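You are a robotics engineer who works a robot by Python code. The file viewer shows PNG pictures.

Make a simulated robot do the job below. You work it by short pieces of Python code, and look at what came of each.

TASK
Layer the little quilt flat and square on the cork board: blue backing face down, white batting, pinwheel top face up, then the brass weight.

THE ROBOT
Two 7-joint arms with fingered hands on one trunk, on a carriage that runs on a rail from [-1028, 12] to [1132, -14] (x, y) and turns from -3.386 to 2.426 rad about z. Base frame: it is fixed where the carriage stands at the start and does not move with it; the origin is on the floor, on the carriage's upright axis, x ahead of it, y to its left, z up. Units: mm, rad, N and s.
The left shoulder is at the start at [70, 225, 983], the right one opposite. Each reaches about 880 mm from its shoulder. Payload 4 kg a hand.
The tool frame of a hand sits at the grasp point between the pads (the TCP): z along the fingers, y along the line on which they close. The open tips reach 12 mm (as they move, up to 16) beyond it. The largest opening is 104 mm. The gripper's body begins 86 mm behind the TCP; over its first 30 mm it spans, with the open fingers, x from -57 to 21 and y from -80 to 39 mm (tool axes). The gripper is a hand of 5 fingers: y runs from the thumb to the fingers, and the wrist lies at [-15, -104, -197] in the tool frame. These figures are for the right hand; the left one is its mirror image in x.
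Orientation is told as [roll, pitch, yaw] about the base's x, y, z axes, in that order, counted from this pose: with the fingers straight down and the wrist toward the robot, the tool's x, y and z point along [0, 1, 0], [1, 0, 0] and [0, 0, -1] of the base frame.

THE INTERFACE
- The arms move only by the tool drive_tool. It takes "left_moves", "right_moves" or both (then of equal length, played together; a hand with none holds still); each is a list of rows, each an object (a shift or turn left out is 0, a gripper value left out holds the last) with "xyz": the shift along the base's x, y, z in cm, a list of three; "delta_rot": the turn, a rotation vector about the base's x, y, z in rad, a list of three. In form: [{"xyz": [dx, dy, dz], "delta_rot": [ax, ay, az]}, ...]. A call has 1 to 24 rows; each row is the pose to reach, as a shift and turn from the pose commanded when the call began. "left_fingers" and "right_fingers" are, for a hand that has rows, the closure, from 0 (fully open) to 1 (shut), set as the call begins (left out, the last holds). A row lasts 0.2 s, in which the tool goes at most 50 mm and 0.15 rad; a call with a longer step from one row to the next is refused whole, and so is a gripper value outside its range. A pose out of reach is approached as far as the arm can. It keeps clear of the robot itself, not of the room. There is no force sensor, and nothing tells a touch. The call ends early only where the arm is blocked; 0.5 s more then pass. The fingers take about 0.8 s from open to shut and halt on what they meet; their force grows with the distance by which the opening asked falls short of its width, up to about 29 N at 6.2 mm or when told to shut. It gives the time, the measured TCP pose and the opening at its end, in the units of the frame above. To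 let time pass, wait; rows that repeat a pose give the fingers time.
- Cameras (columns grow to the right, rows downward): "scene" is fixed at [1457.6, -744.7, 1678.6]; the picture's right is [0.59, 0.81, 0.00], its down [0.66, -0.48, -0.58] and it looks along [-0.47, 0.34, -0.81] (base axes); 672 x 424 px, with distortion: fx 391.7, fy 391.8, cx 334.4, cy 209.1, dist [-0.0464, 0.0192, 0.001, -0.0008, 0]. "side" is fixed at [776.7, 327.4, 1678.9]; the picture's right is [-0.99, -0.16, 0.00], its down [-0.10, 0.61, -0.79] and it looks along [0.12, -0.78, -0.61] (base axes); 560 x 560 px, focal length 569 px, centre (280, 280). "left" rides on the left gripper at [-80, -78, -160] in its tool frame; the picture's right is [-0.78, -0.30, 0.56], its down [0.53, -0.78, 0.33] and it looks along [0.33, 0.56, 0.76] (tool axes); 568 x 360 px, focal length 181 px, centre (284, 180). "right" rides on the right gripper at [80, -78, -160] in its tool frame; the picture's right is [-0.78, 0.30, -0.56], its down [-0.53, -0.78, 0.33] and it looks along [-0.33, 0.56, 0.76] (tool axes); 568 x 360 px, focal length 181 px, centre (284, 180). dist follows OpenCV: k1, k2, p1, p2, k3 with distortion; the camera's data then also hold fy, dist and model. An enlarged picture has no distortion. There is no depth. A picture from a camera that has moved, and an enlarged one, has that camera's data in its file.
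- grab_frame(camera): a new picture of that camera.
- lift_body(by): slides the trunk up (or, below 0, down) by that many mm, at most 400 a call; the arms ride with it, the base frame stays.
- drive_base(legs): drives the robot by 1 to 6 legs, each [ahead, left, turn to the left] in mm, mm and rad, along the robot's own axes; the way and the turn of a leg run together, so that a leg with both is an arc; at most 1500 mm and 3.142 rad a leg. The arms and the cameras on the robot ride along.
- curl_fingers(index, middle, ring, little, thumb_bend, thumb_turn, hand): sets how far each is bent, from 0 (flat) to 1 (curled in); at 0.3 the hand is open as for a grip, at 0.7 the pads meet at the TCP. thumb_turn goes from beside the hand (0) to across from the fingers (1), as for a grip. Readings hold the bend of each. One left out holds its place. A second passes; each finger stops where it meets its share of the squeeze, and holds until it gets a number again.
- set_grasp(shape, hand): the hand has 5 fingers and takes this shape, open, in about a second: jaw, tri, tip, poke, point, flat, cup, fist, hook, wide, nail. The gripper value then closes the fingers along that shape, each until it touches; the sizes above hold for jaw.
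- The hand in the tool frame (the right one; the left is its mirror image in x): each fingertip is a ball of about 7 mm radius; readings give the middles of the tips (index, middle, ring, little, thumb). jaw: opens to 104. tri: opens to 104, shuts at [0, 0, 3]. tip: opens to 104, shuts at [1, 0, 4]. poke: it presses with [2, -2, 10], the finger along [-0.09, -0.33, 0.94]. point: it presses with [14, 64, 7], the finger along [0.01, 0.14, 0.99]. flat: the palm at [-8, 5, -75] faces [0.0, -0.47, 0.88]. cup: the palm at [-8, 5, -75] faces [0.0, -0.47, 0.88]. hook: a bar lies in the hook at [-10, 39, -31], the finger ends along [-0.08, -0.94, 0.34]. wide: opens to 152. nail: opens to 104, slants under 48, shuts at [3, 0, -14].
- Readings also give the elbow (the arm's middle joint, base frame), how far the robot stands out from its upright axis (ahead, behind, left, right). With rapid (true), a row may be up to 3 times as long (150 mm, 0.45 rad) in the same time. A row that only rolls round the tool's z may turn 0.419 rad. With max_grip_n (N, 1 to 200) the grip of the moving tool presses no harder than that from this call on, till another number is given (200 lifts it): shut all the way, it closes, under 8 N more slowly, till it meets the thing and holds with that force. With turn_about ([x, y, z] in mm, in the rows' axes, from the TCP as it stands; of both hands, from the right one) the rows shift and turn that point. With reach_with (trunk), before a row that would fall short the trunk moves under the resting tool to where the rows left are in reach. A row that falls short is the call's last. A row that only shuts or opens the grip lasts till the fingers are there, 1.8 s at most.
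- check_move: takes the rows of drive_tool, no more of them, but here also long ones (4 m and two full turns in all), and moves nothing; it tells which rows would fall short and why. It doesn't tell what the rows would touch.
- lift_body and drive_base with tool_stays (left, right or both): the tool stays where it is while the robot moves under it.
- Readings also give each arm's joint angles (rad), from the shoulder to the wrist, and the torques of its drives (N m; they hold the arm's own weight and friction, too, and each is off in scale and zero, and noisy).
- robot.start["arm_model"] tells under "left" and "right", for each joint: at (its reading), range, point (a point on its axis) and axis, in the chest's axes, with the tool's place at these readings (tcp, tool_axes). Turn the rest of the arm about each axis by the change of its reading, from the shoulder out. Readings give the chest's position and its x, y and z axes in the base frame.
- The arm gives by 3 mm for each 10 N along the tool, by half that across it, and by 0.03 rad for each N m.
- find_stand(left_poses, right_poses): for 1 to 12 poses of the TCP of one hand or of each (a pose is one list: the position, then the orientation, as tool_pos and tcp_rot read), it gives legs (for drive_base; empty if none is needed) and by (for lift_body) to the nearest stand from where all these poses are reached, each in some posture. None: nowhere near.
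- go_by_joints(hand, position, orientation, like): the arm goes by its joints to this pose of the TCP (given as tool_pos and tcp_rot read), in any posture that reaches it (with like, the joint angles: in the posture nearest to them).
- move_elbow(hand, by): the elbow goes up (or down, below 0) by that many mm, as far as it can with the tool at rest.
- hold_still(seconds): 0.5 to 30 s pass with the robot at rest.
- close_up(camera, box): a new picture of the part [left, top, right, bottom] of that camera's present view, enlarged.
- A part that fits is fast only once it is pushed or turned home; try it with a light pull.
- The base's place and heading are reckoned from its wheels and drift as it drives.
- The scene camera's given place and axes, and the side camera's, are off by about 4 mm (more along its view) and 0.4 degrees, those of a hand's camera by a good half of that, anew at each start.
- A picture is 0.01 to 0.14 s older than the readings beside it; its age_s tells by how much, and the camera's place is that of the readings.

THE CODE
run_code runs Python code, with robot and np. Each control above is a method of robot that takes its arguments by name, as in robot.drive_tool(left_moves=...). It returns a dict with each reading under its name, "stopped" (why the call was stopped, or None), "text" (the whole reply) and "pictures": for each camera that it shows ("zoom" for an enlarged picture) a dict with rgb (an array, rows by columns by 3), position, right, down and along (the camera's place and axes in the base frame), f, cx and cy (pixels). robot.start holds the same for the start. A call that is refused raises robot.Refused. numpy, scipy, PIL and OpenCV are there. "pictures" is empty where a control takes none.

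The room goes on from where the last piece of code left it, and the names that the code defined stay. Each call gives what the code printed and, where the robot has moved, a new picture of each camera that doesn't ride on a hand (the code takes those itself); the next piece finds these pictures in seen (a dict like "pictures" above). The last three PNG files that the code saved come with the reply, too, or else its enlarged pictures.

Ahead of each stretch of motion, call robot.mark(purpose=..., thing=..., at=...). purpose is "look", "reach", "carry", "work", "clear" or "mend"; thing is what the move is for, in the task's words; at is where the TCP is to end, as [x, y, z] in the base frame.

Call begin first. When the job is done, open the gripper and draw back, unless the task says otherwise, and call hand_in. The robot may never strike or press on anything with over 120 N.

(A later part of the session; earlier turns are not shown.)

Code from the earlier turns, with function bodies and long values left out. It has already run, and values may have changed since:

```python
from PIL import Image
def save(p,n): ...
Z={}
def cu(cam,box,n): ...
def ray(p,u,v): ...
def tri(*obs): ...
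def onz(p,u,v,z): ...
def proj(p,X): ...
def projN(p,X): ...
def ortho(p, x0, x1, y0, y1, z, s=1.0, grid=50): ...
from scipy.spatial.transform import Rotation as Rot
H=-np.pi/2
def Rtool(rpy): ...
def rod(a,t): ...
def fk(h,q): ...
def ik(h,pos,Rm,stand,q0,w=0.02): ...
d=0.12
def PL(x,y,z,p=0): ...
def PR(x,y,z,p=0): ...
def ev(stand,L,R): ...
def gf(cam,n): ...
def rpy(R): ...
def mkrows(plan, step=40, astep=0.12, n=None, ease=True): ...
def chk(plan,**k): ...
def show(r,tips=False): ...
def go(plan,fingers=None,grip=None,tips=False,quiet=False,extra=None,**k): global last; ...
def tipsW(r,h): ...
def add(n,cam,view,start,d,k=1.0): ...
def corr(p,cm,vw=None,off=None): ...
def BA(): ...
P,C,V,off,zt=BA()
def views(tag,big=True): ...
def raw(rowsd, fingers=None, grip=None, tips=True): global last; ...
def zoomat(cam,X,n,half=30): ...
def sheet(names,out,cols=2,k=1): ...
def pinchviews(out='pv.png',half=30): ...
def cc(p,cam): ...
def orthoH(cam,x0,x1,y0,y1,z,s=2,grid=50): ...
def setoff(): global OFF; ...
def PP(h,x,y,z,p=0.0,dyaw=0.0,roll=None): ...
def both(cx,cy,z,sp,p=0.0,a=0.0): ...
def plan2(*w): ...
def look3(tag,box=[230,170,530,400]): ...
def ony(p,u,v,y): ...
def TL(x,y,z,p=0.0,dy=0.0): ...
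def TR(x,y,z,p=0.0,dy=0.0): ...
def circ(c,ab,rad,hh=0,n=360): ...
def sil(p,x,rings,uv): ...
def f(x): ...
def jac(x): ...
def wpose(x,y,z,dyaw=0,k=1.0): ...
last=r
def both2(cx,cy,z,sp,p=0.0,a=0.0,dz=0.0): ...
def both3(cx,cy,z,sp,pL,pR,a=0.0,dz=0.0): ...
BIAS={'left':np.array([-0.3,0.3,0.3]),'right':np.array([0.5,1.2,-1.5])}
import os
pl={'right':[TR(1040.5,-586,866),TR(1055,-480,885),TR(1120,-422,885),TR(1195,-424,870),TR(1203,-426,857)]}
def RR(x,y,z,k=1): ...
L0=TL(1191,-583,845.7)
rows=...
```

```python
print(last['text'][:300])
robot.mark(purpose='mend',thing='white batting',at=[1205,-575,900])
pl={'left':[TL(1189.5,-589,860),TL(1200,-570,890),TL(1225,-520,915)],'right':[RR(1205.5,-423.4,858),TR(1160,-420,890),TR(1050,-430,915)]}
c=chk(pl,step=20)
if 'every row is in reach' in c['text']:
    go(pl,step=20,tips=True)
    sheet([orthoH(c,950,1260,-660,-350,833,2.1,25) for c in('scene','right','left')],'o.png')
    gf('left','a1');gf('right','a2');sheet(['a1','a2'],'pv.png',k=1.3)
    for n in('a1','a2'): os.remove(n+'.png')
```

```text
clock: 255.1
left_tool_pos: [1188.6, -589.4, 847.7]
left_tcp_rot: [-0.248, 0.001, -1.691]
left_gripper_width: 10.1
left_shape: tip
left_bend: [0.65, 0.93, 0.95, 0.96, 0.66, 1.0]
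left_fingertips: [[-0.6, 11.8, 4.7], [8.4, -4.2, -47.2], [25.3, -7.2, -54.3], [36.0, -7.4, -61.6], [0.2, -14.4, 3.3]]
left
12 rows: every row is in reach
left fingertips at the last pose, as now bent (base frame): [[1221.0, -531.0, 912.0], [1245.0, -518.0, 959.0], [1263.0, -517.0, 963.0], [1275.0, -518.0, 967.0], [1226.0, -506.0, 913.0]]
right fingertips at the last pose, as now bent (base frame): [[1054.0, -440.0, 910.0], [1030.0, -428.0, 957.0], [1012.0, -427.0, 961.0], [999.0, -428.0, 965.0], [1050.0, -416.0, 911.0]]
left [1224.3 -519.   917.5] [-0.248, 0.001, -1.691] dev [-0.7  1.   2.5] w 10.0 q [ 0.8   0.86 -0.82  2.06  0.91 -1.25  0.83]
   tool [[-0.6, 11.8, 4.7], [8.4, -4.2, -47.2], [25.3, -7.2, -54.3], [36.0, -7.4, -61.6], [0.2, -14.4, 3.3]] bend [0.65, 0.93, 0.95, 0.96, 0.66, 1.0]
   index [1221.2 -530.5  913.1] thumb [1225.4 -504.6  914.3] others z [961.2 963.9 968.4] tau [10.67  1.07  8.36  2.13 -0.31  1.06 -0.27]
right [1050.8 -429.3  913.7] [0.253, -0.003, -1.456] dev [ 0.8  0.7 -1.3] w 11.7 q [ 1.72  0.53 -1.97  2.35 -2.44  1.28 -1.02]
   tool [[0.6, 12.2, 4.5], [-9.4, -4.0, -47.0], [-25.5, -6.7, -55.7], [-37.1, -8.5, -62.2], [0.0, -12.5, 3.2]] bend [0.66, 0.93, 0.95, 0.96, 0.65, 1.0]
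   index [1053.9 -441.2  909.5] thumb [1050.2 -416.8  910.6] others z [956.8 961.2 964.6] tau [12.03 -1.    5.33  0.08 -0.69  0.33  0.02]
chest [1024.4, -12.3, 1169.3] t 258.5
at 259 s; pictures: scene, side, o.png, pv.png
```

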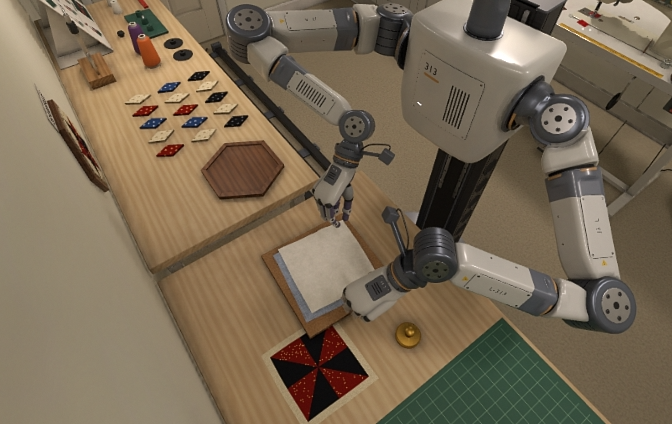

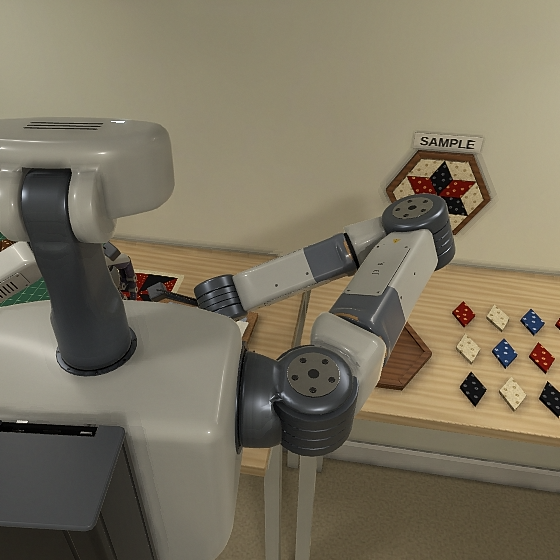

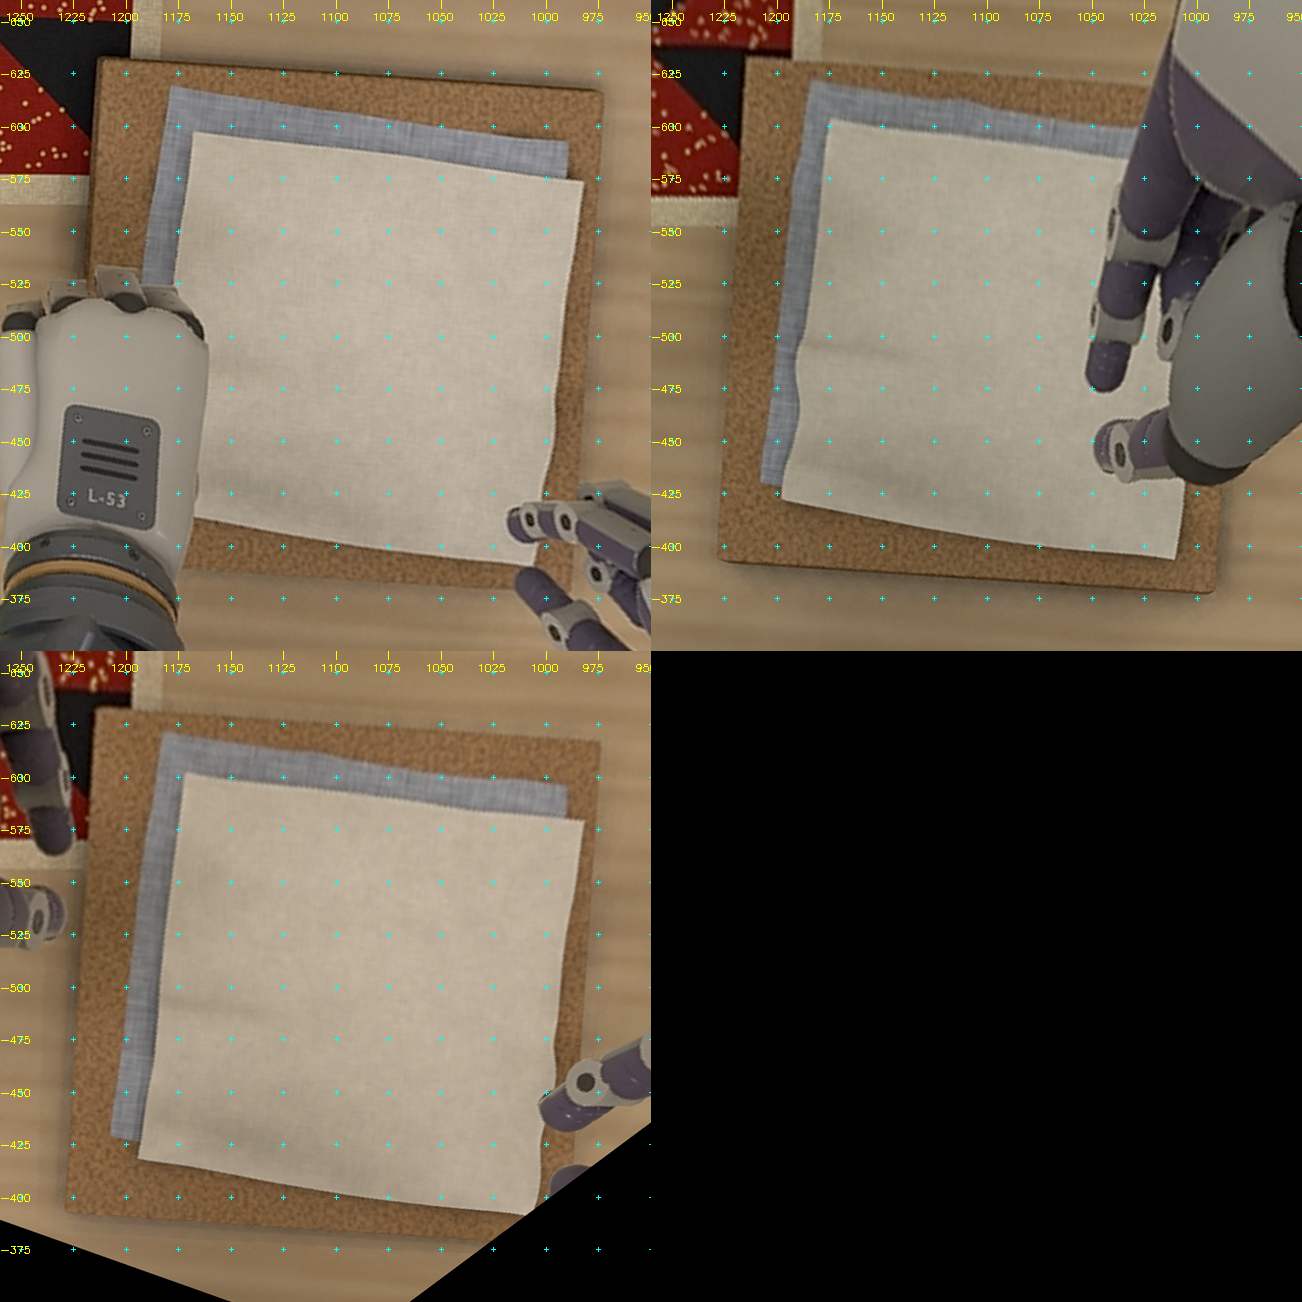

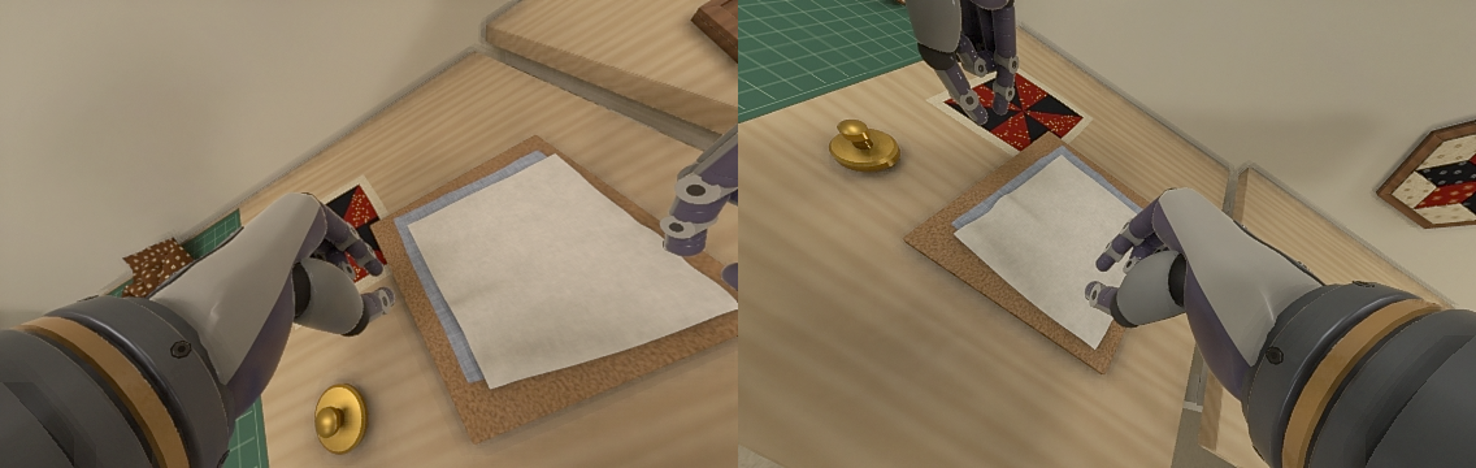

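```python
import cv2
def zoomtile(cam,x0,x1,y0,y1,z,p=None):
    if p is None: p=robot.grab_frame(camera=cam)['pictures'][cam]
    U,Vv=projN(p,np.array([[x,y,zz] for x in(x0,x1) for y in(y0,y1) for zz in (z-8,z+20)],float));Hh,Ww=p['rgb'].shape[:2]
    box=[int(max(0,U.min()-2)),int(max(0,Vv.min()-2)),int(min(Ww,U.max()+2)),int(min(Hh,Vv.max()+2))]
    if box[2]-box[0]<8 or box[3]-box[1]<8: return None
    return cc(robot.close_up(camera=cam,box=box)['pictures']['zoom'],cam)
def warp(q,X,Y,z):
    U,V=projN(q,np.stack([X.ravel(),Y.ravel(),np.full(X.size,z)],1))
    g=cv2.cvtColor(np.asarray(q['rgb']),cv2.COLOR_RGB2GRAY).astype(np.float32)
    return cv2.remap(g,U.reshape(X.shape).astype(np.float32),V.reshape(X.shape).astype(np.float32),cv2.INTER_LINEAR,borderValue=0)
def hmap(x0,x1,y0,y1,zs,cams=('left','right'),s=2.5,win=4.0,tile=90):
    P={c:robot.grab_frame(camera=c)['pictures'][c] for c in cams}
    nx=int(np.ceil((x1-x0)/tile));ny=int(np.ceil((y1-y0)/tile));tx=(x1-x0)/nx;ty=(y1-y0)/ny
    rowsH=[];rowsC=[]
    for j in range(ny):
        rh=[];rc=[]
        for i in range(nx):
            a1=x1-i*tx;a0=a1-tx;b0=y0+j*ty;b1=b0+ty;m=10
            qs=[zoomtile(c,a0-m,a1+m,b0-m,b1+m,zs[0]+4,P[c]) for c in cams]
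            X,Y=np.meshgrid(a1+m-np.arange(int((tx+2*m)*s))/s,b0-m+np.arange(int((ty+2*m)*s))/s)
            k=int(m*s);n1=int(tx*s);n2=int(ty*s)
            if any(q is None for q in qs): rh.append(np.zeros((n2,n1)));rc.append(np.zeros((n2,n1)));continue
            S=[]
            for z in zs:
                A,B=[warp(q,X,Y,z) for q in qs]
                A=cv2.GaussianBlur(A,(0,0),1.2)-cv2.GaussianBlur(A,(0,0),5);B=cv2.GaussianBlur(B,(0,0),1.2)-cv2.GaussianBlur(B,(0,0),5)
                A=np.clip(A,-6,6);B=np.clip(B,-6,6)
                G=lambda I:cv2.GaussianBlur(I,(0,0),win*s)
                S.append(G(A*B)/np.sqrt(G(A*A)*G(B*B)+1e-6))
            S=np.array(S);rh.append(np.array(zs)[S.argmax(0)][k:k+n2,k:k+n1]);rc.append(S.max(0)[k:k+n2,k:k+n1])
        rowsH.append(np.hstack(rh));rowsC.append(np.hstack(rc))
    return np.vstack(rowsH),np.vstack(rowsC)
def printh(Hm,C,x0,x1,y0,y1,st=15,th=0.35):
    xs=np.arange(x1-5,x0,-st);print('     '+' '.join('%4d'%x for x in xs))
    for y in np.arange(y0+5,y1,st):
        j=int((y-y0)/(y1-y0)*Hm.shape[0]);o=[]
        for x in xs:
            i=int((x1-x)/(x1-x0)*Hm.shape[1]);o.append('%4.1f'%(Hm[j,i]-830) if C[j,i]>th else '   .')
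        print('%4d '%y+' '.join(o))
Hm,C=hmap(970,1240,-640,-370,np.arange(824,850,0.5))
printh(Hm,C,970,1240,-640,-370,12)
im=cv2.applyColorMap(np.clip((Hm-828)*16,0,255).astype(np.uint8),cv2.COLORMAP_JET)[:,:,::-1].copy();im[C<0.3]=0
Image.fromarray(im).save('h.png')
```

```text
     1235 1223 1211 1199 1187 1175 1163 1151 1139 1127 1115 1103 1091 1079 1067 1055 1043 1031 1019 1007  995  983  971
-635    .    .  3.5    .    .    . 18.5  2.5  2.0    .    .    .    .    .    .    . -4.5    .    .    .    .    .    .
-623    .  3.0  3.5  4.5  4.5  4.5  4.0  4.0  4.0  4.0  3.5  3.5  3.5  2.5  2.0  2.5  2.0  1.5    .    .  5.0    .    .
-611    .  3.0  4.0  4.5  5.0  5.5  5.5  5.0  5.0  5.0  5.5  4.5  4.5  4.5  4.5  4.5  5.0  5.0    .    .    .    .    .
-599    .  3.0  3.5  4.5  5.5  7.5  7.5  6.5  6.0  6.0  6.5  5.5  5.0  4.5  5.0  4.0  4.0  4.5    .    .    .    .    .
-587    .  2.5  4.0  4.5  5.0  8.5  8.5  7.5  7.0  7.0  7.0  6.5  6.0  6.0  5.5  5.5  5.5  7.0    .    .    .    .    .
-575    .  5.5  4.0  4.5  6.0  9.0  8.5  8.0  7.5  7.5  7.0  7.0  7.0  7.0  7.0  6.5  7.0    .    .    .    .    .    .
-563 11.5 -6.0  4.5  4.5  6.0  8.0  8.0  7.5  7.0  7.0  7.0  7.0  7.0  7.5  7.5  7.5    .    .    .    .    .    .    .
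-551 14.0    .  4.0  4.5  5.0  7.0  7.0  7.0  7.0  7.0  7.0  7.0  7.0  7.5  7.0  7.5    . 10.0    .    .    . -1.5    .
-539    .  2.5  4.5  4.5  5.5  6.5  7.0  7.0  7.0  7.0  7.0  7.0  7.0  7.5  7.0  7.5    .    .    .    .    .    .    .
-527    .  1.0  4.5  4.5  6.5  6.5  7.0  7.0  7.0  7.0  7.0  7.0  7.5  7.5  7.5  7.5    .    .    .    . 14.0    .    .
-515 -6.0  2.5  4.5  4.5  6.5  7.0  7.0  7.0  7.0  7.5  7.0  7.5  7.5  7.5  7.5    .    .    .    .    .    .    .    .
-503  2.5  3.0  4.5  4.5  8.0  8.0  7.5  7.5  7.5  7.5  7.5  7.0  7.5  7.5  7.5    .  8.5    .    .    .    .    .    .
-491    .  4.0  4.5  4.5 11.5 11.5 10.5  9.0  8.5  8.0  7.5  7.5  7.5  7.5  7.5    .    .    .    .    .    .    .    .
-479 -4.5  3.5  4.5  4.5 14.5 14.5 14.0 13.0 12.0 10.0  8.5  8.0  7.5  7.5  8.0    .    .    .    .    .    .    .    .
-467 -5.5  4.0  4.5  4.5  8.5 10.0 10.5 10.5 10.5 10.0  9.0  8.0  8.0  8.0  8.0  8.0  8.0    .    .    .    .    .    .
-455 -4.5    .  4.5  4.5  6.5  7.5  7.5  8.0  8.0  8.5  8.0  8.0  8.0  8.0  8.0    .    .    .    .    .    .    .    .
-443 -6.0  3.5  4.5    .  8.0  8.5  7.5  7.5  7.5  7.5  7.5  7.5  8.0  8.0  8.0    . 16.0    .    .    .    .    .  5.0
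-431 -5.5    .  4.5  9.5 11.5 10.5 10.0  8.5  8.0  7.5  7.5  8.0  8.0  8.0  8.0  8.5    .    .    .    .    .  1.5  2.0
-419 -4.5    .  4.5    . 13.0 11.0 10.0  9.5  9.5  8.5  8.5  8.0  8.0  8.0  8.5  9.0 10.5 12.0 11.5 10.5  6.5    .    .
-407 -4.0    .  4.5  4.5  4.5  5.0  5.5  9.5 10.0  9.5  9.5  9.5  9.0  9.0  9.0  9.5 10.5 12.0 12.5 12.0    .    .    .
-395    .  4.5  4.5  4.5  4.0  4.5  4.5  5.0  4.5  5.0  5.5  5.5  6.0  7.0  9.0  9.5 10.5 10.5 10.5 11.0    .    .    .
-383  6.0 19.5    .  4.5  4.5  4.5  4.5  5.0  5.0  6.0  6.0  5.5  5.5  5.5  5.5  5.5  5.5  6.5    .    .    .    .    .
-371    . 15.0    .    . -5.5 -4.0 -4.5 -3.5 -2.0 -2.0 -0.5  0.0 -1.0 -1.0  0.0 -2.0    .    .    .    .    .    .    .
at 259 s; pictures: h.png
```

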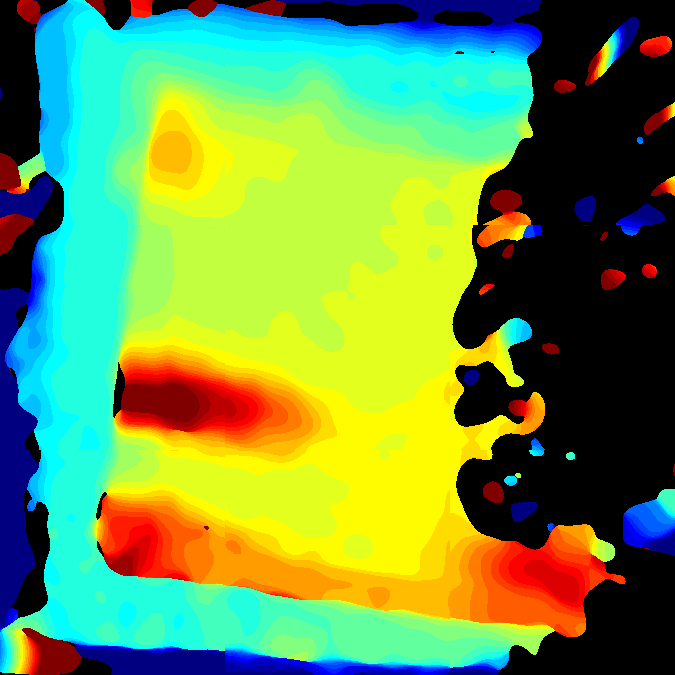

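```python
CF=C
import gc
def findraw(q):
    for n,p_ in Z.items():
        if p_['rgb'] is q['rgb']: return n
def getcm(q,p_,static):
    pos=np.array(q['position'],float);A=np.array([q['right'],q['down'],q['along']]).T
    if static:
        Rz=rod([0,0,1],off[2]);c_=np.array([1100,-500,0]);pos=Rz.T@(pos-c_-[off[0],off[1],0])+c_;A=Rz.T@A
    A0=np.array([p_['right'],p_['down'],p_['along']]).T
    return np.r_[np.linalg.solve(A0,pos-np.array(p_['position'])),Rot.from_matrix(np.linalg.solve(A0,A)).as_rotvec()]
C={}
for cam_,names in dict(left=['l23','l20','l16','q1'],right=['r23','r20','r16','q2'],scene=['s16','q3','sc'],side=['s23','s20','q4']).items():
    for nm_ in names:
        n_=findraw(globals()[nm_])
        if n_:
            cm=getcm(globals()[nm_],Z[n_],cam_ in('scene','side'));print(cam_,nm_,n_,[round(float(x),4) for x in cm]);C.setdefault(cam_,cm)
CAL=dict(C);print(C.keys())
```

```text
left l23 l23 [-2.621, -1.6988, 0.4848, 0.0001, -0.0029, 0.0006]
left l20 l20 [-2.621, -1.6988, 0.4848, 0.0001, -0.0029, 0.0006]
left l16 l16 [-2.621, -1.6988, 0.4848, 0.0001, -0.0029, 0.0006]
left q1 q1c [-2.621, -1.6988, 0.4848, 0.0001, -0.0029, 0.0006]
right r23 r23 [-0.0106, 2.3407, -1.3504, 0.001, 0.0001, -0.003]
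right r20 r20 [-0.0106, 2.3407, -1.3504, 0.001, 0.0001, -0.003]
right r16 r16 [-0.0106, 2.3407, -1.3504, 0.001, 0.0001, -0.003]
right q2 q2c [-0.0106, 2.3407, -1.3504, 0.001, 0.0001, -0.003]
scene s16 s16 [-1.2547, 0.5118, -5.3257, 0.0014, -0.0015, -0.006]
scene q3 q3c [-1.2547, 0.5118, -5.3257, 0.0014, -0.0015, -0.006]
side s20 s20 [-1.4915, 1.208, 7.9334, 0.0, 0.0011, -0.002]
side q4 q4 [-1.4915, 1.208, 7.9334, 0.0, 0.0011, -0.002]
dict_keys(['left', 'right', 'scene', 'side'])
at 259 s; pictures: none, as the robot has not moved
```

```python
def IP(h,x,y,z,r=0.25,p=0.0,dyaw=0.0,f=0):
    o=[-r if h=='left' else r,p,H+(-d if h=='left' else d)+dyaw]
    return list(np.array([x,y,z])-Rtool(o)@np.array(last[h+'_fingertips'][f])-BIAS[h])+o
robot.mark(purpose='mend',thing='white batting',at=[1155,-386,845])
Ls=IP('left',1153.7,-397,841.5,.36,.1);Rs=IP('right',1051.7,-383,841.5,.36,.1)
def upz(p_,dz,dy=0,dx=0): return [p_[0]+dx,p_[1]+dy,p_[2]+dz]+list(p_[3:])
pl={'left':[TL(1190,-440,895),upz(Ls,22),upz(Ls,7),Ls],'right':[TR(1050,-405,895),upz(Rs,22),upz(Rs,7),Rs]}
c=chk(pl,step=18)
if 'every row is in reach' in c['text']:
    go(pl,step=18,tips=True)
    sheet([orthoH(c,950,1260,-660,-350,836,2.1,25) for c in('scene','right')],'o.png')
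    pinchviews(half=30)
```

```text
13 rows: every row is in reach
left fingertips at the last pose, as now bent (base frame): [[1153.0, -397.0, 843.0], [1182.0, -389.0, 888.0], [1200.0, -388.0, 890.0], [1213.0, -389.0, 893.0], [1158.0, -372.0, 846.0]]
right fingertips at the last pose, as now bent (base frame): [[1052.0, -383.0, 843.0], [1023.0, -375.0, 888.0], [1005.0, -375.0, 890.0], [992.0, -376.0, 893.0], [1047.0, -359.0, 846.0]]
left [1157.7 -386.2  846.6] [-0.36, 0.103, -1.693] dev [0.1 0.1 0.1] w 10.0 q [ 0.49  0.89 -0.9   2.37  0.67 -1.23  1.11]
   tool [[-0.6, 11.8, 4.7], [8.4, -4.2, -47.2], [25.3, -7.2, -54.3], [36.0, -7.4, -61.6], [0.2, -14.4, 3.3]] bend [0.65, 0.93, 0.95, 0.96, 0.66, 1.0]
   index [1154.1 -397.2  841.2] thumb [1158.5 -371.5  844.9] others z [888.  889.  892.1] tau [ 6.11  2.59  7.03  3.73 -0.47  1.12 -0.21]
right [1048.1 -373.2  846.2] [0.359, 0.1, -1.453] dev [ 0.4 -0.4 -2. ] w 11.7 q [ 1.5   0.55 -2.06  2.4  -2.69  1.25 -0.88]
   tool [[0.6, 12.2, 4.5], [-9.4, -4.0, -47.0], [-25.5, -6.7, -55.7], [-37.1, -8.5, -62.2], [0.0, -12.5, 3.2]] bend [0.66, 0.93, 0.95, 0.96, 0.65, 1.0]
   index [1051.6 -384.6  841. ] thumb [1047.7 -360.4  844.5] others z [887.1 889.8 892. ] tau [10.81 -0.5   4.81  2.2  -0.77  0.29  0.01]
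chest [1024.4, -12.4, 1169.3] t 261.6
at 262 s; pictures: scene, side, o.png, pv.png
```

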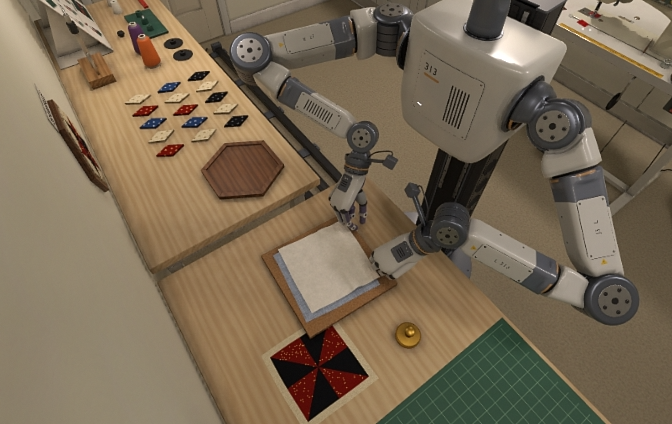

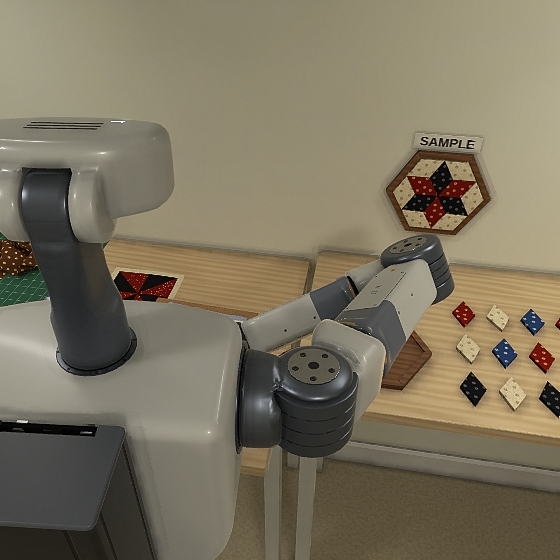

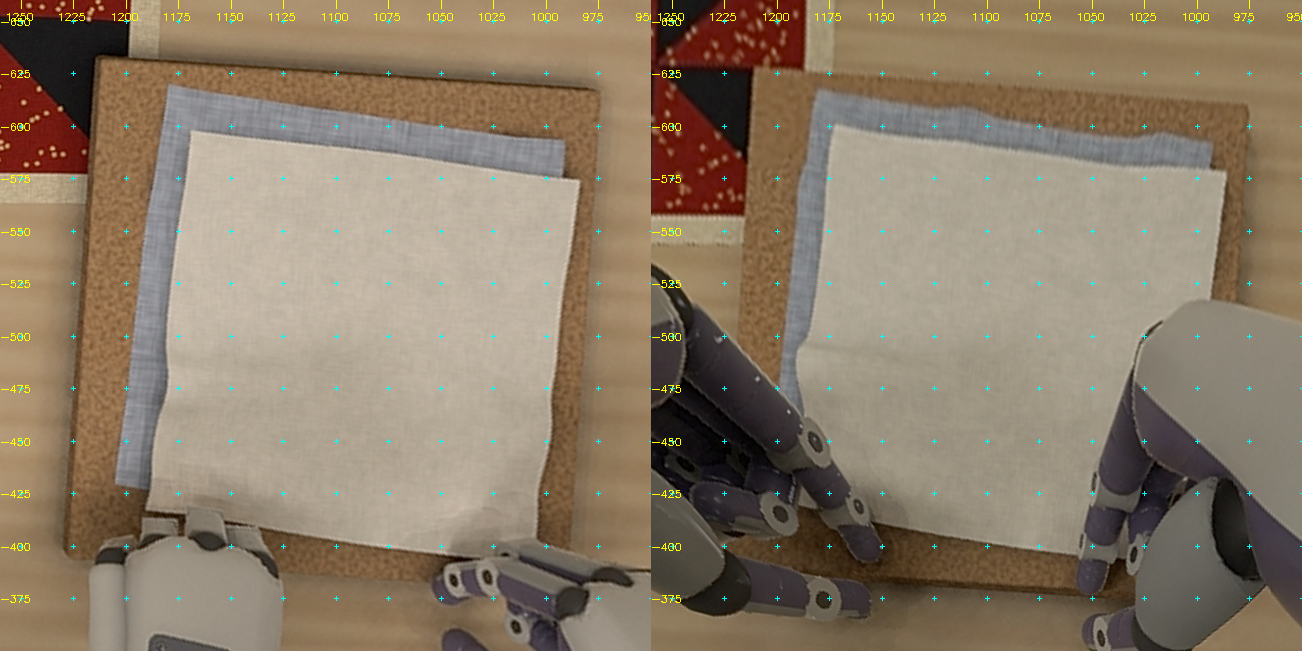

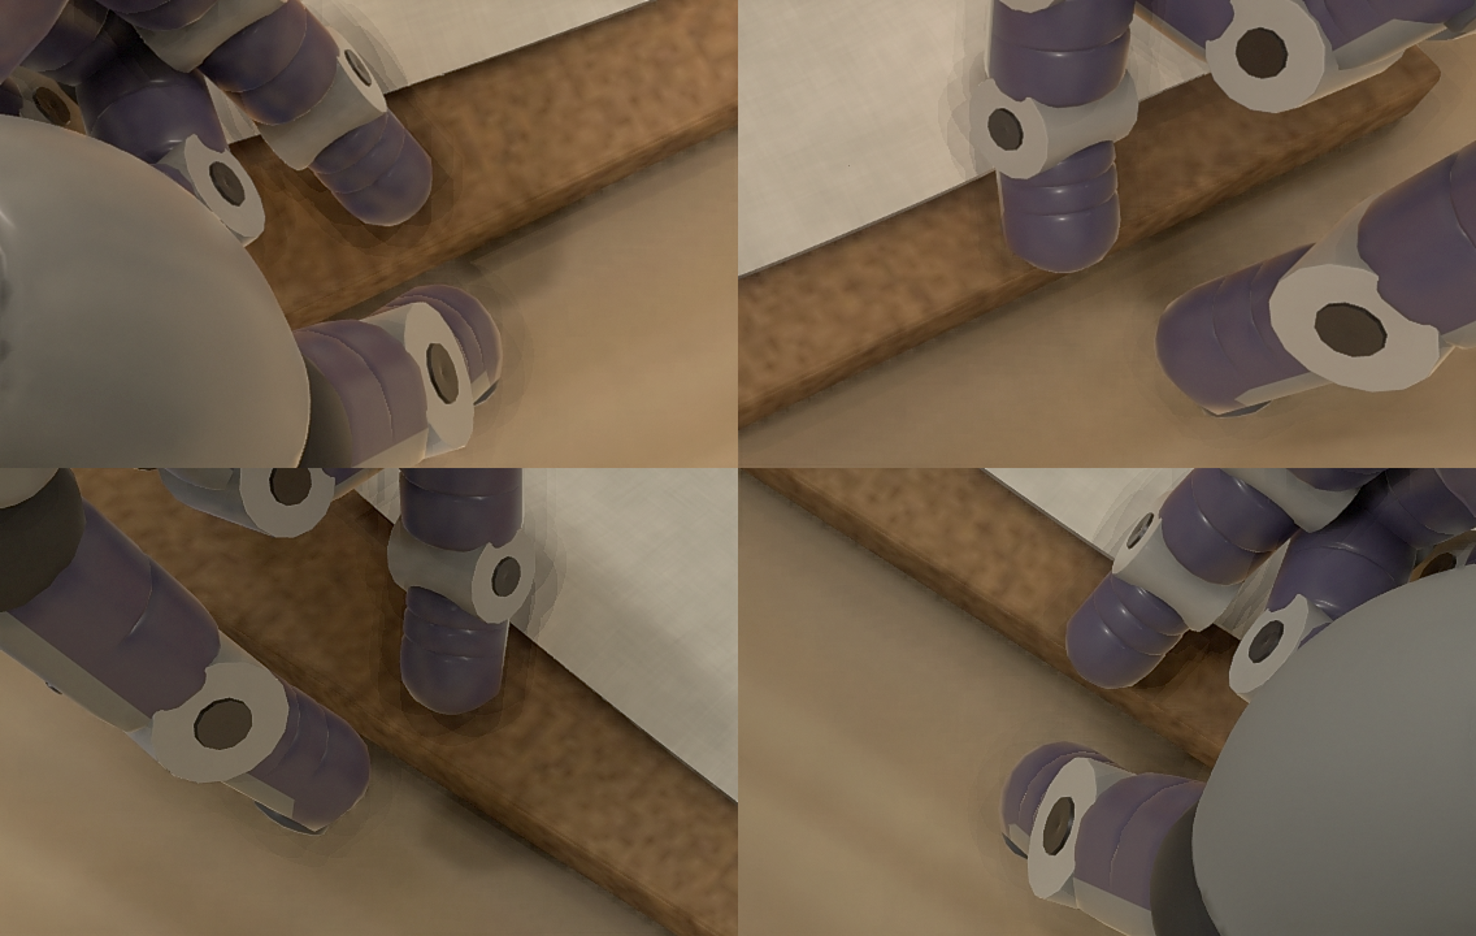

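```python
robot.mark(purpose='mend',thing='white batting',at=[1156,-404,846])
n_=5
raw({'left':[upz(Ls,-0.3,-12.5*(i+1)/n_,-1.0*(i+1)/n_) for i in range(n_)],'right':[upz(Rs,-0.3,-11*(i+1)/n_,-1.0*(i+1)/n_) for i in range(n_)]})
sheet([orthoH(c,950,1260,-660,-350,836,2.1,25) for c in('scene','right')],'o.png')
pinchviews(half=30)
```

```text
left [1157.4 -398.6  845.4] [-0.36, 0.103, -1.693] dev [ 0.8  0.2 -0.8] w 10.0 q [ 0.51  0.87 -0.9   2.34  0.69 -1.23  1.1 ]
   tool [[-0.6, 11.8, 4.7], [8.4, -4.2, -47.2], [25.3, -7.2, -54.3], [36.0, -7.4, -61.6], [0.2, -14.4, 3.3]] bend [0.65, 0.93, 0.95, 0.96, 0.66, 1.0]
   index [1153.8 -409.6  840. ] thumb [1158.2 -383.9  843.7] others z [886.8 887.8 890.9] tau [ 7.12  1.59  7.23  3.57 -0.34  1.03 -0.22]
right [1047.4 -382.6  847.2] [0.359, 0.099, -1.453] dev [ 0.7  1.2 -0.7] w 11.7 q [ 1.51  0.56 -2.05  2.38 -2.67  1.22 -0.9 ]
   tool [[0.6, 12.2, 4.5], [-9.4, -4.0, -47.0], [-25.5, -6.7, -55.7], [-37.1, -8.5, -62.2], [0.0, -12.5, 3.2]] bend [0.66, 0.93, 0.95, 0.96, 0.65, 1.0]
   index [1050.9 -394.   842. ] thumb [1047.  -369.8  845.5] others z [888.1 890.8 893. ] tau [11.22  0.4   4.82  1.87 -0.67  0.15 -0.03]
chest [1024.4, -12.4, 1169.3] t 262.8
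at 263 s; pictures: scene, side, o.png, pv.png
```

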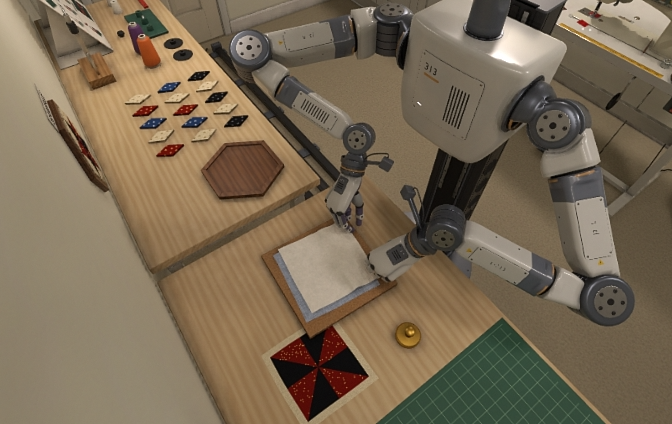

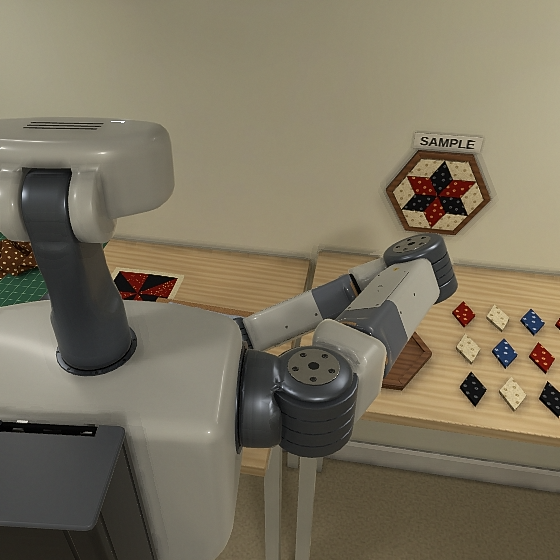

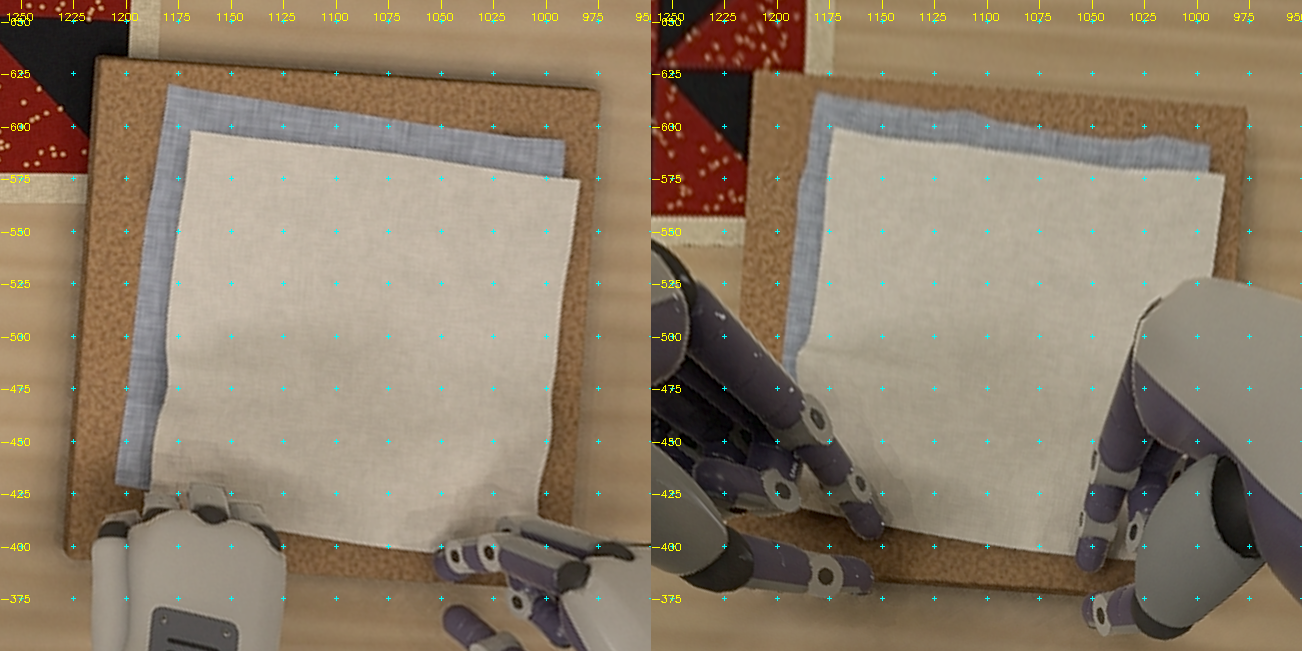

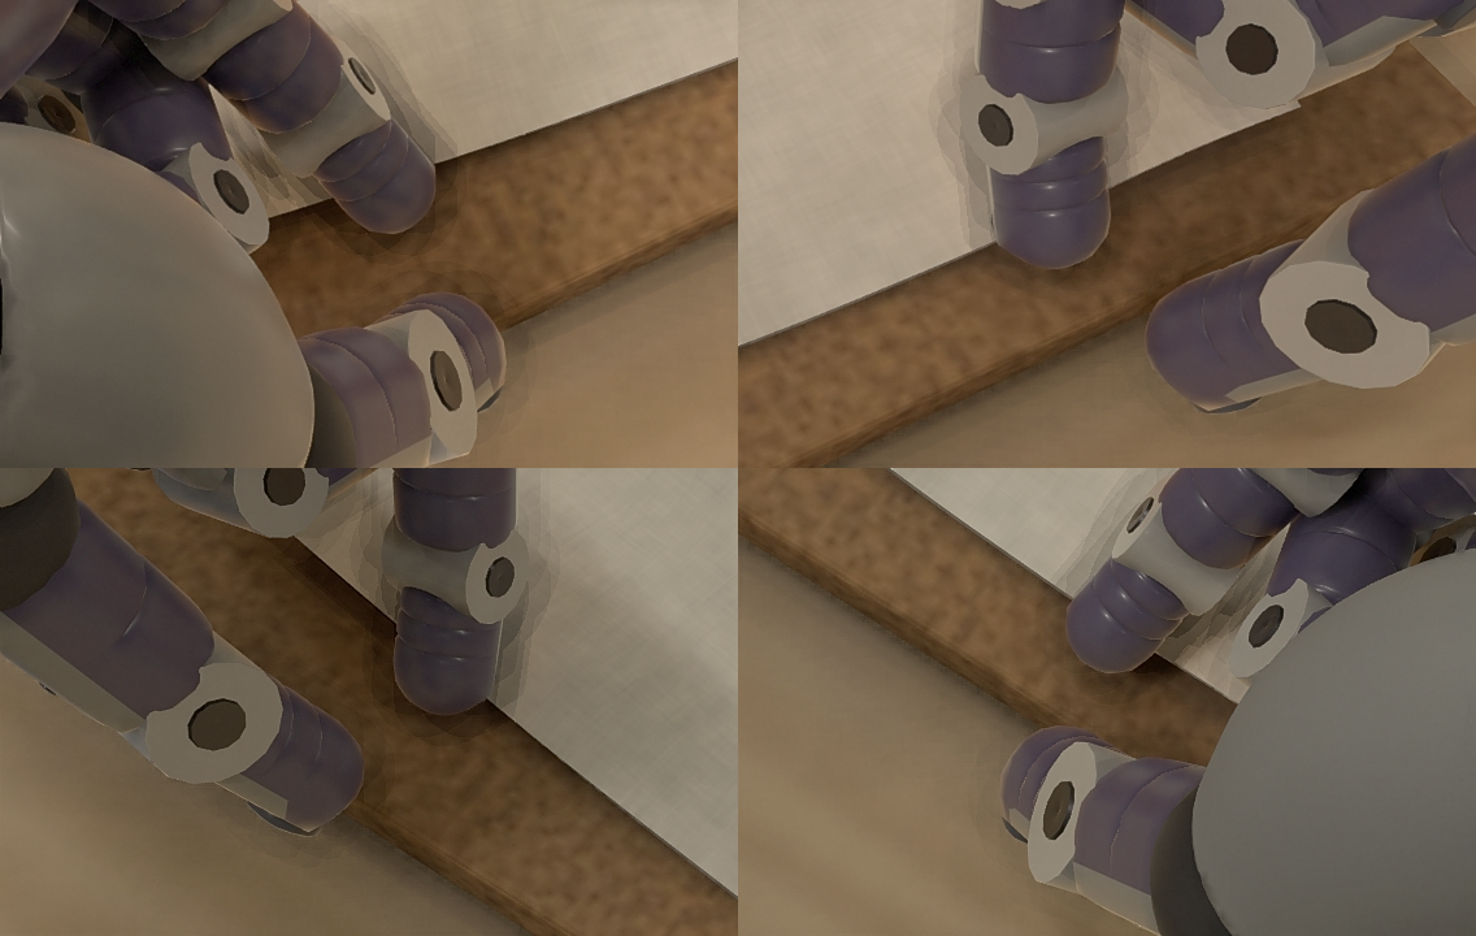

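```python
Hm,CF=hmap(990,1220,-520,-370,np.arange(822,852,0.5),win=3.0)
printh(Hm,CF,990,1220,-520,-370,9)
sheet([orthoH(c,1000,1200,-450,-360,834,5,10) for c in('left','right')],'o.png',cols=1)
```

```text
1215 1206 1197 1188 1179 1170 1161 1152 1143 1134 1125 1116 1107 1098 1089 1080 1071 1062 1053 1044 1035 1026 1017 1008  999
-515    .    .    .    .    . 13.0  4.0  4.5  3.5  4.0  4.0  4.0    .  4.5    . 18.0    .    .  5.0    .    .    .    .    .    .
-506    .    .    .    .    . 17.5  4.5  4.0  4.0  4.5  5.0    .    .  4.5  4.0 21.5 21.5    .    .    .    .    .    .    . 11.0
-497    .    .    .  4.0    .    .    .  5.0  4.5  4.5    .  4.0  4.5  4.5  4.0  4.5    .    .    .  4.5    . -8.0 -7.0    .    .
-488    .    .    .    .    .    .    .  7.5  7.0    .    .  4.5  4.0  4.5  4.5    .    .  4.5  5.5  6.0    .    .    . 20.5    .
-479    .    .    .    .    .    .    . 10.0 10.0  9.0  7.5  6.0    .  5.0  4.0  4.5    .    .  5.0 -8.0    .  3.5    .    .    .
-470    .    .    .    .    . -4.5    .  7.0  8.5  8.0  7.5  7.0  6.0  5.5  4.5  4.5  5.0  5.5  5.5    .    .    .    .    .    .
-461    .    . 11.0    .    .    .    .    .  6.0  7.0    .  5.0 -3.5  5.0  4.5  5.0  4.5  4.5    .    .    .    .    .    .    .
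-452  2.5    . 14.0 -8.0 18.0    .    . -4.5  4.0  5.0  4.5  4.5  4.0  4.0  4.5    .  5.0  5.0    . -8.0  4.5    .    .    .    .
-443 -8.0    . -8.0 -8.0 -8.0    .    . 13.0  4.5  4.5  4.0  4.0  4.0  4.5  4.5    .  5.0    .    .    .    .    .    .    .    .
-434    .    .    . -6.5    .    .    .    .  4.0  5.0  5.0  4.5  4.5  4.5  4.5  4.5  5.0  5.0 20.5    .  3.5 -3.0    .    .    .
-425    .    .    .    . 21.0    .    .  3.0    .  5.0  5.0  5.0  5.0  5.0  5.0  5.0  5.0  7.0 17.5 19.0 21.5    .    .    .    .
-416 14.5 15.5    .    . 21.5    . 21.0 14.5 -3.5 -8.0 -8.0  4.0  4.5  4.5  5.0  5.0    .  5.5    .    . 21.5    .    .    .    .
-407 16.0    .    .    .    . 12.5 15.0  8.5  2.0  1.5 -8.0 -8.0 -8.0 -7.5 -7.5 -7.5 -8.0 -8.0    .  2.5    .    .    .    .    .
-398    .    .    .    .    .    .    .  2.0  2.0  2.0  2.0  2.0  2.0  1.5  2.0  2.0  0.5 -6.0 14.5 10.5  4.5    .    .    .    .
-389    .    .    .    .  9.5  7.0    .    . -8.0 -8.0 -8.0 -8.0  2.0 -8.0  2.5  2.5  3.0  3.0  2.5 13.0  1.5    .    .    .    .
-380 -7.5    .    .    .    .    .    . -8.0 -8.0 -1.0 -6.0 -8.0 -6.0 -8.0 -8.0 -7.5 -8.0 -8.0  0.5  4.5    .    .    .    . 13.5
-371    .    .  4.5    .    . -8.0 -0.5 -8.0 -6.5 -5.0 -2.0  2.0 -8.0 -8.0 -5.5  1.0 -8.0 -2.5 13.0 12.0    .    . -7.0    .    .
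at 263 s; pictures: o.png
```

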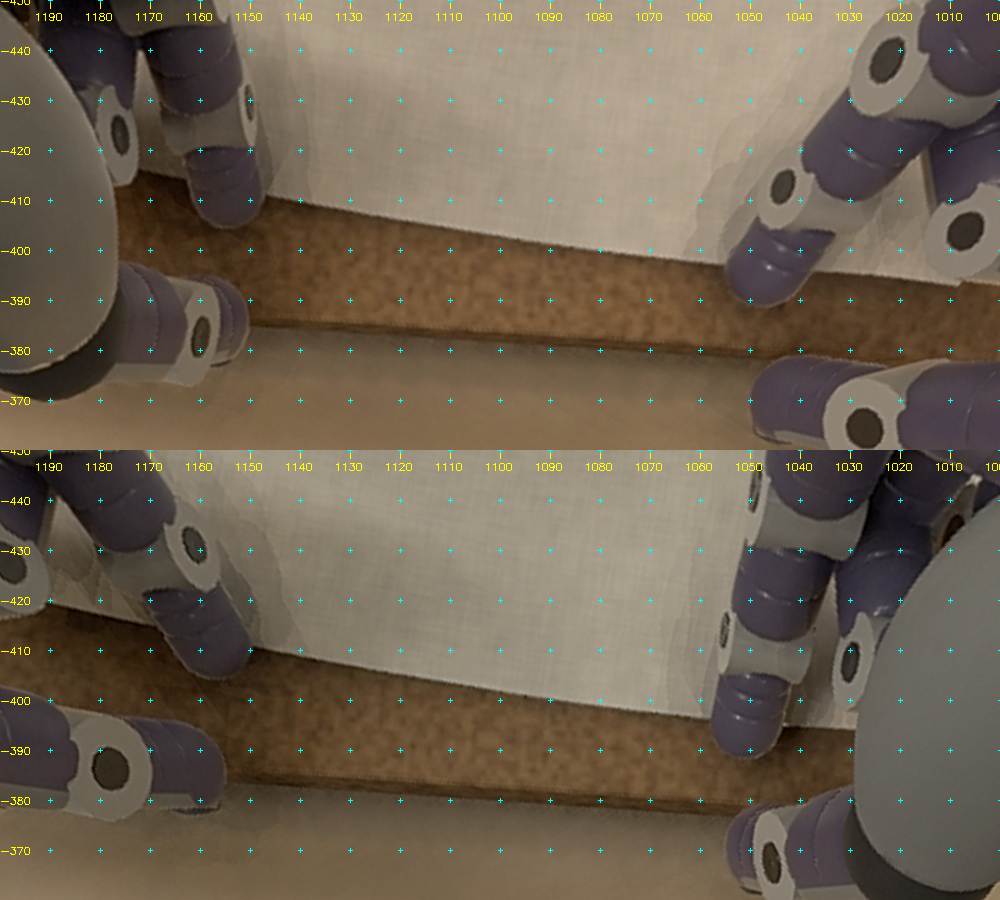

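```python
L1=upz(Ls,-0.3,-12.5,-1.0);R1=upz(Rs,-0.3,-11,-1.0)
raw({'left':[upz(L1,0,0),upz(L1,-0.2,-1)]+[upz(L1,-0.2,-1-6.5*(i+1)/3,0) for i in range(3)],'right':[upz(R1,-1.5,-2),upz(R1,-2.2,-3.5)]+[upz(R1,-2.2,-3.5-6.5*(i+1)/3,0) for i in range(3)]})
sheet([orthoH(c,950,1260,-660,-350,835,2.1,25) for c in('scene','right')],'o.png')
sheet([orthoH(c,1000,1200,-450,-360,834,5,10) for c in('left','right')],'o2.png',cols=1)
```

```text
left [1156.1 -404.9  847.4] [-0.36, 0.103, -1.693] dev [-0.5  1.4  1.4] w 10.0 q [ 0.53  0.86 -0.9   2.32  0.7  -1.23  1.09]
   tool [[-0.6, 11.8, 4.7], [8.4, -4.2, -47.2], [25.3, -7.2, -54.3], [36.0, -7.4, -61.6], [0.2, -14.4, 3.3]] bend [0.65, 0.93, 0.95, 0.96, 0.66, 1.0]
   index [1152.5 -415.9  842. ] thumb [1156.9 -390.2  845.7] others z [888.8 889.8 892.9] tau [ 7.38  1.35  7.18  3.56 -0.44  1.06 -0.22]
right [1047.1 -394.   845. ] [0.359, 0.099, -1.454] dev [ 0.4 -0.2 -0.7] w 9.0 q [ 1.51  0.57 -2.05  2.35 -2.66  1.18 -0.92]
   tool [[1.3, 10.7, 3.6], [-9.4, -4.0, -47.0], [-25.5, -6.7, -55.7], [-37.1, -8.5, -62.2], [0.0, -12.5, 3.2]] bend [0.66, 0.93, 0.95, 0.96, 0.66, 1.0]
   index [1050.8 -404.   841. ] thumb [1046.7 -381.2  843.3] others z [885.9 888.6 890.8] tau [10.52  0.67  4.07  1.49 -0.53  0.45 -0.04]
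chest [1024.5, -11.9, 1169.3] t 264.3
at 264 s; pictures: scene, side, o.png, o2.png
```

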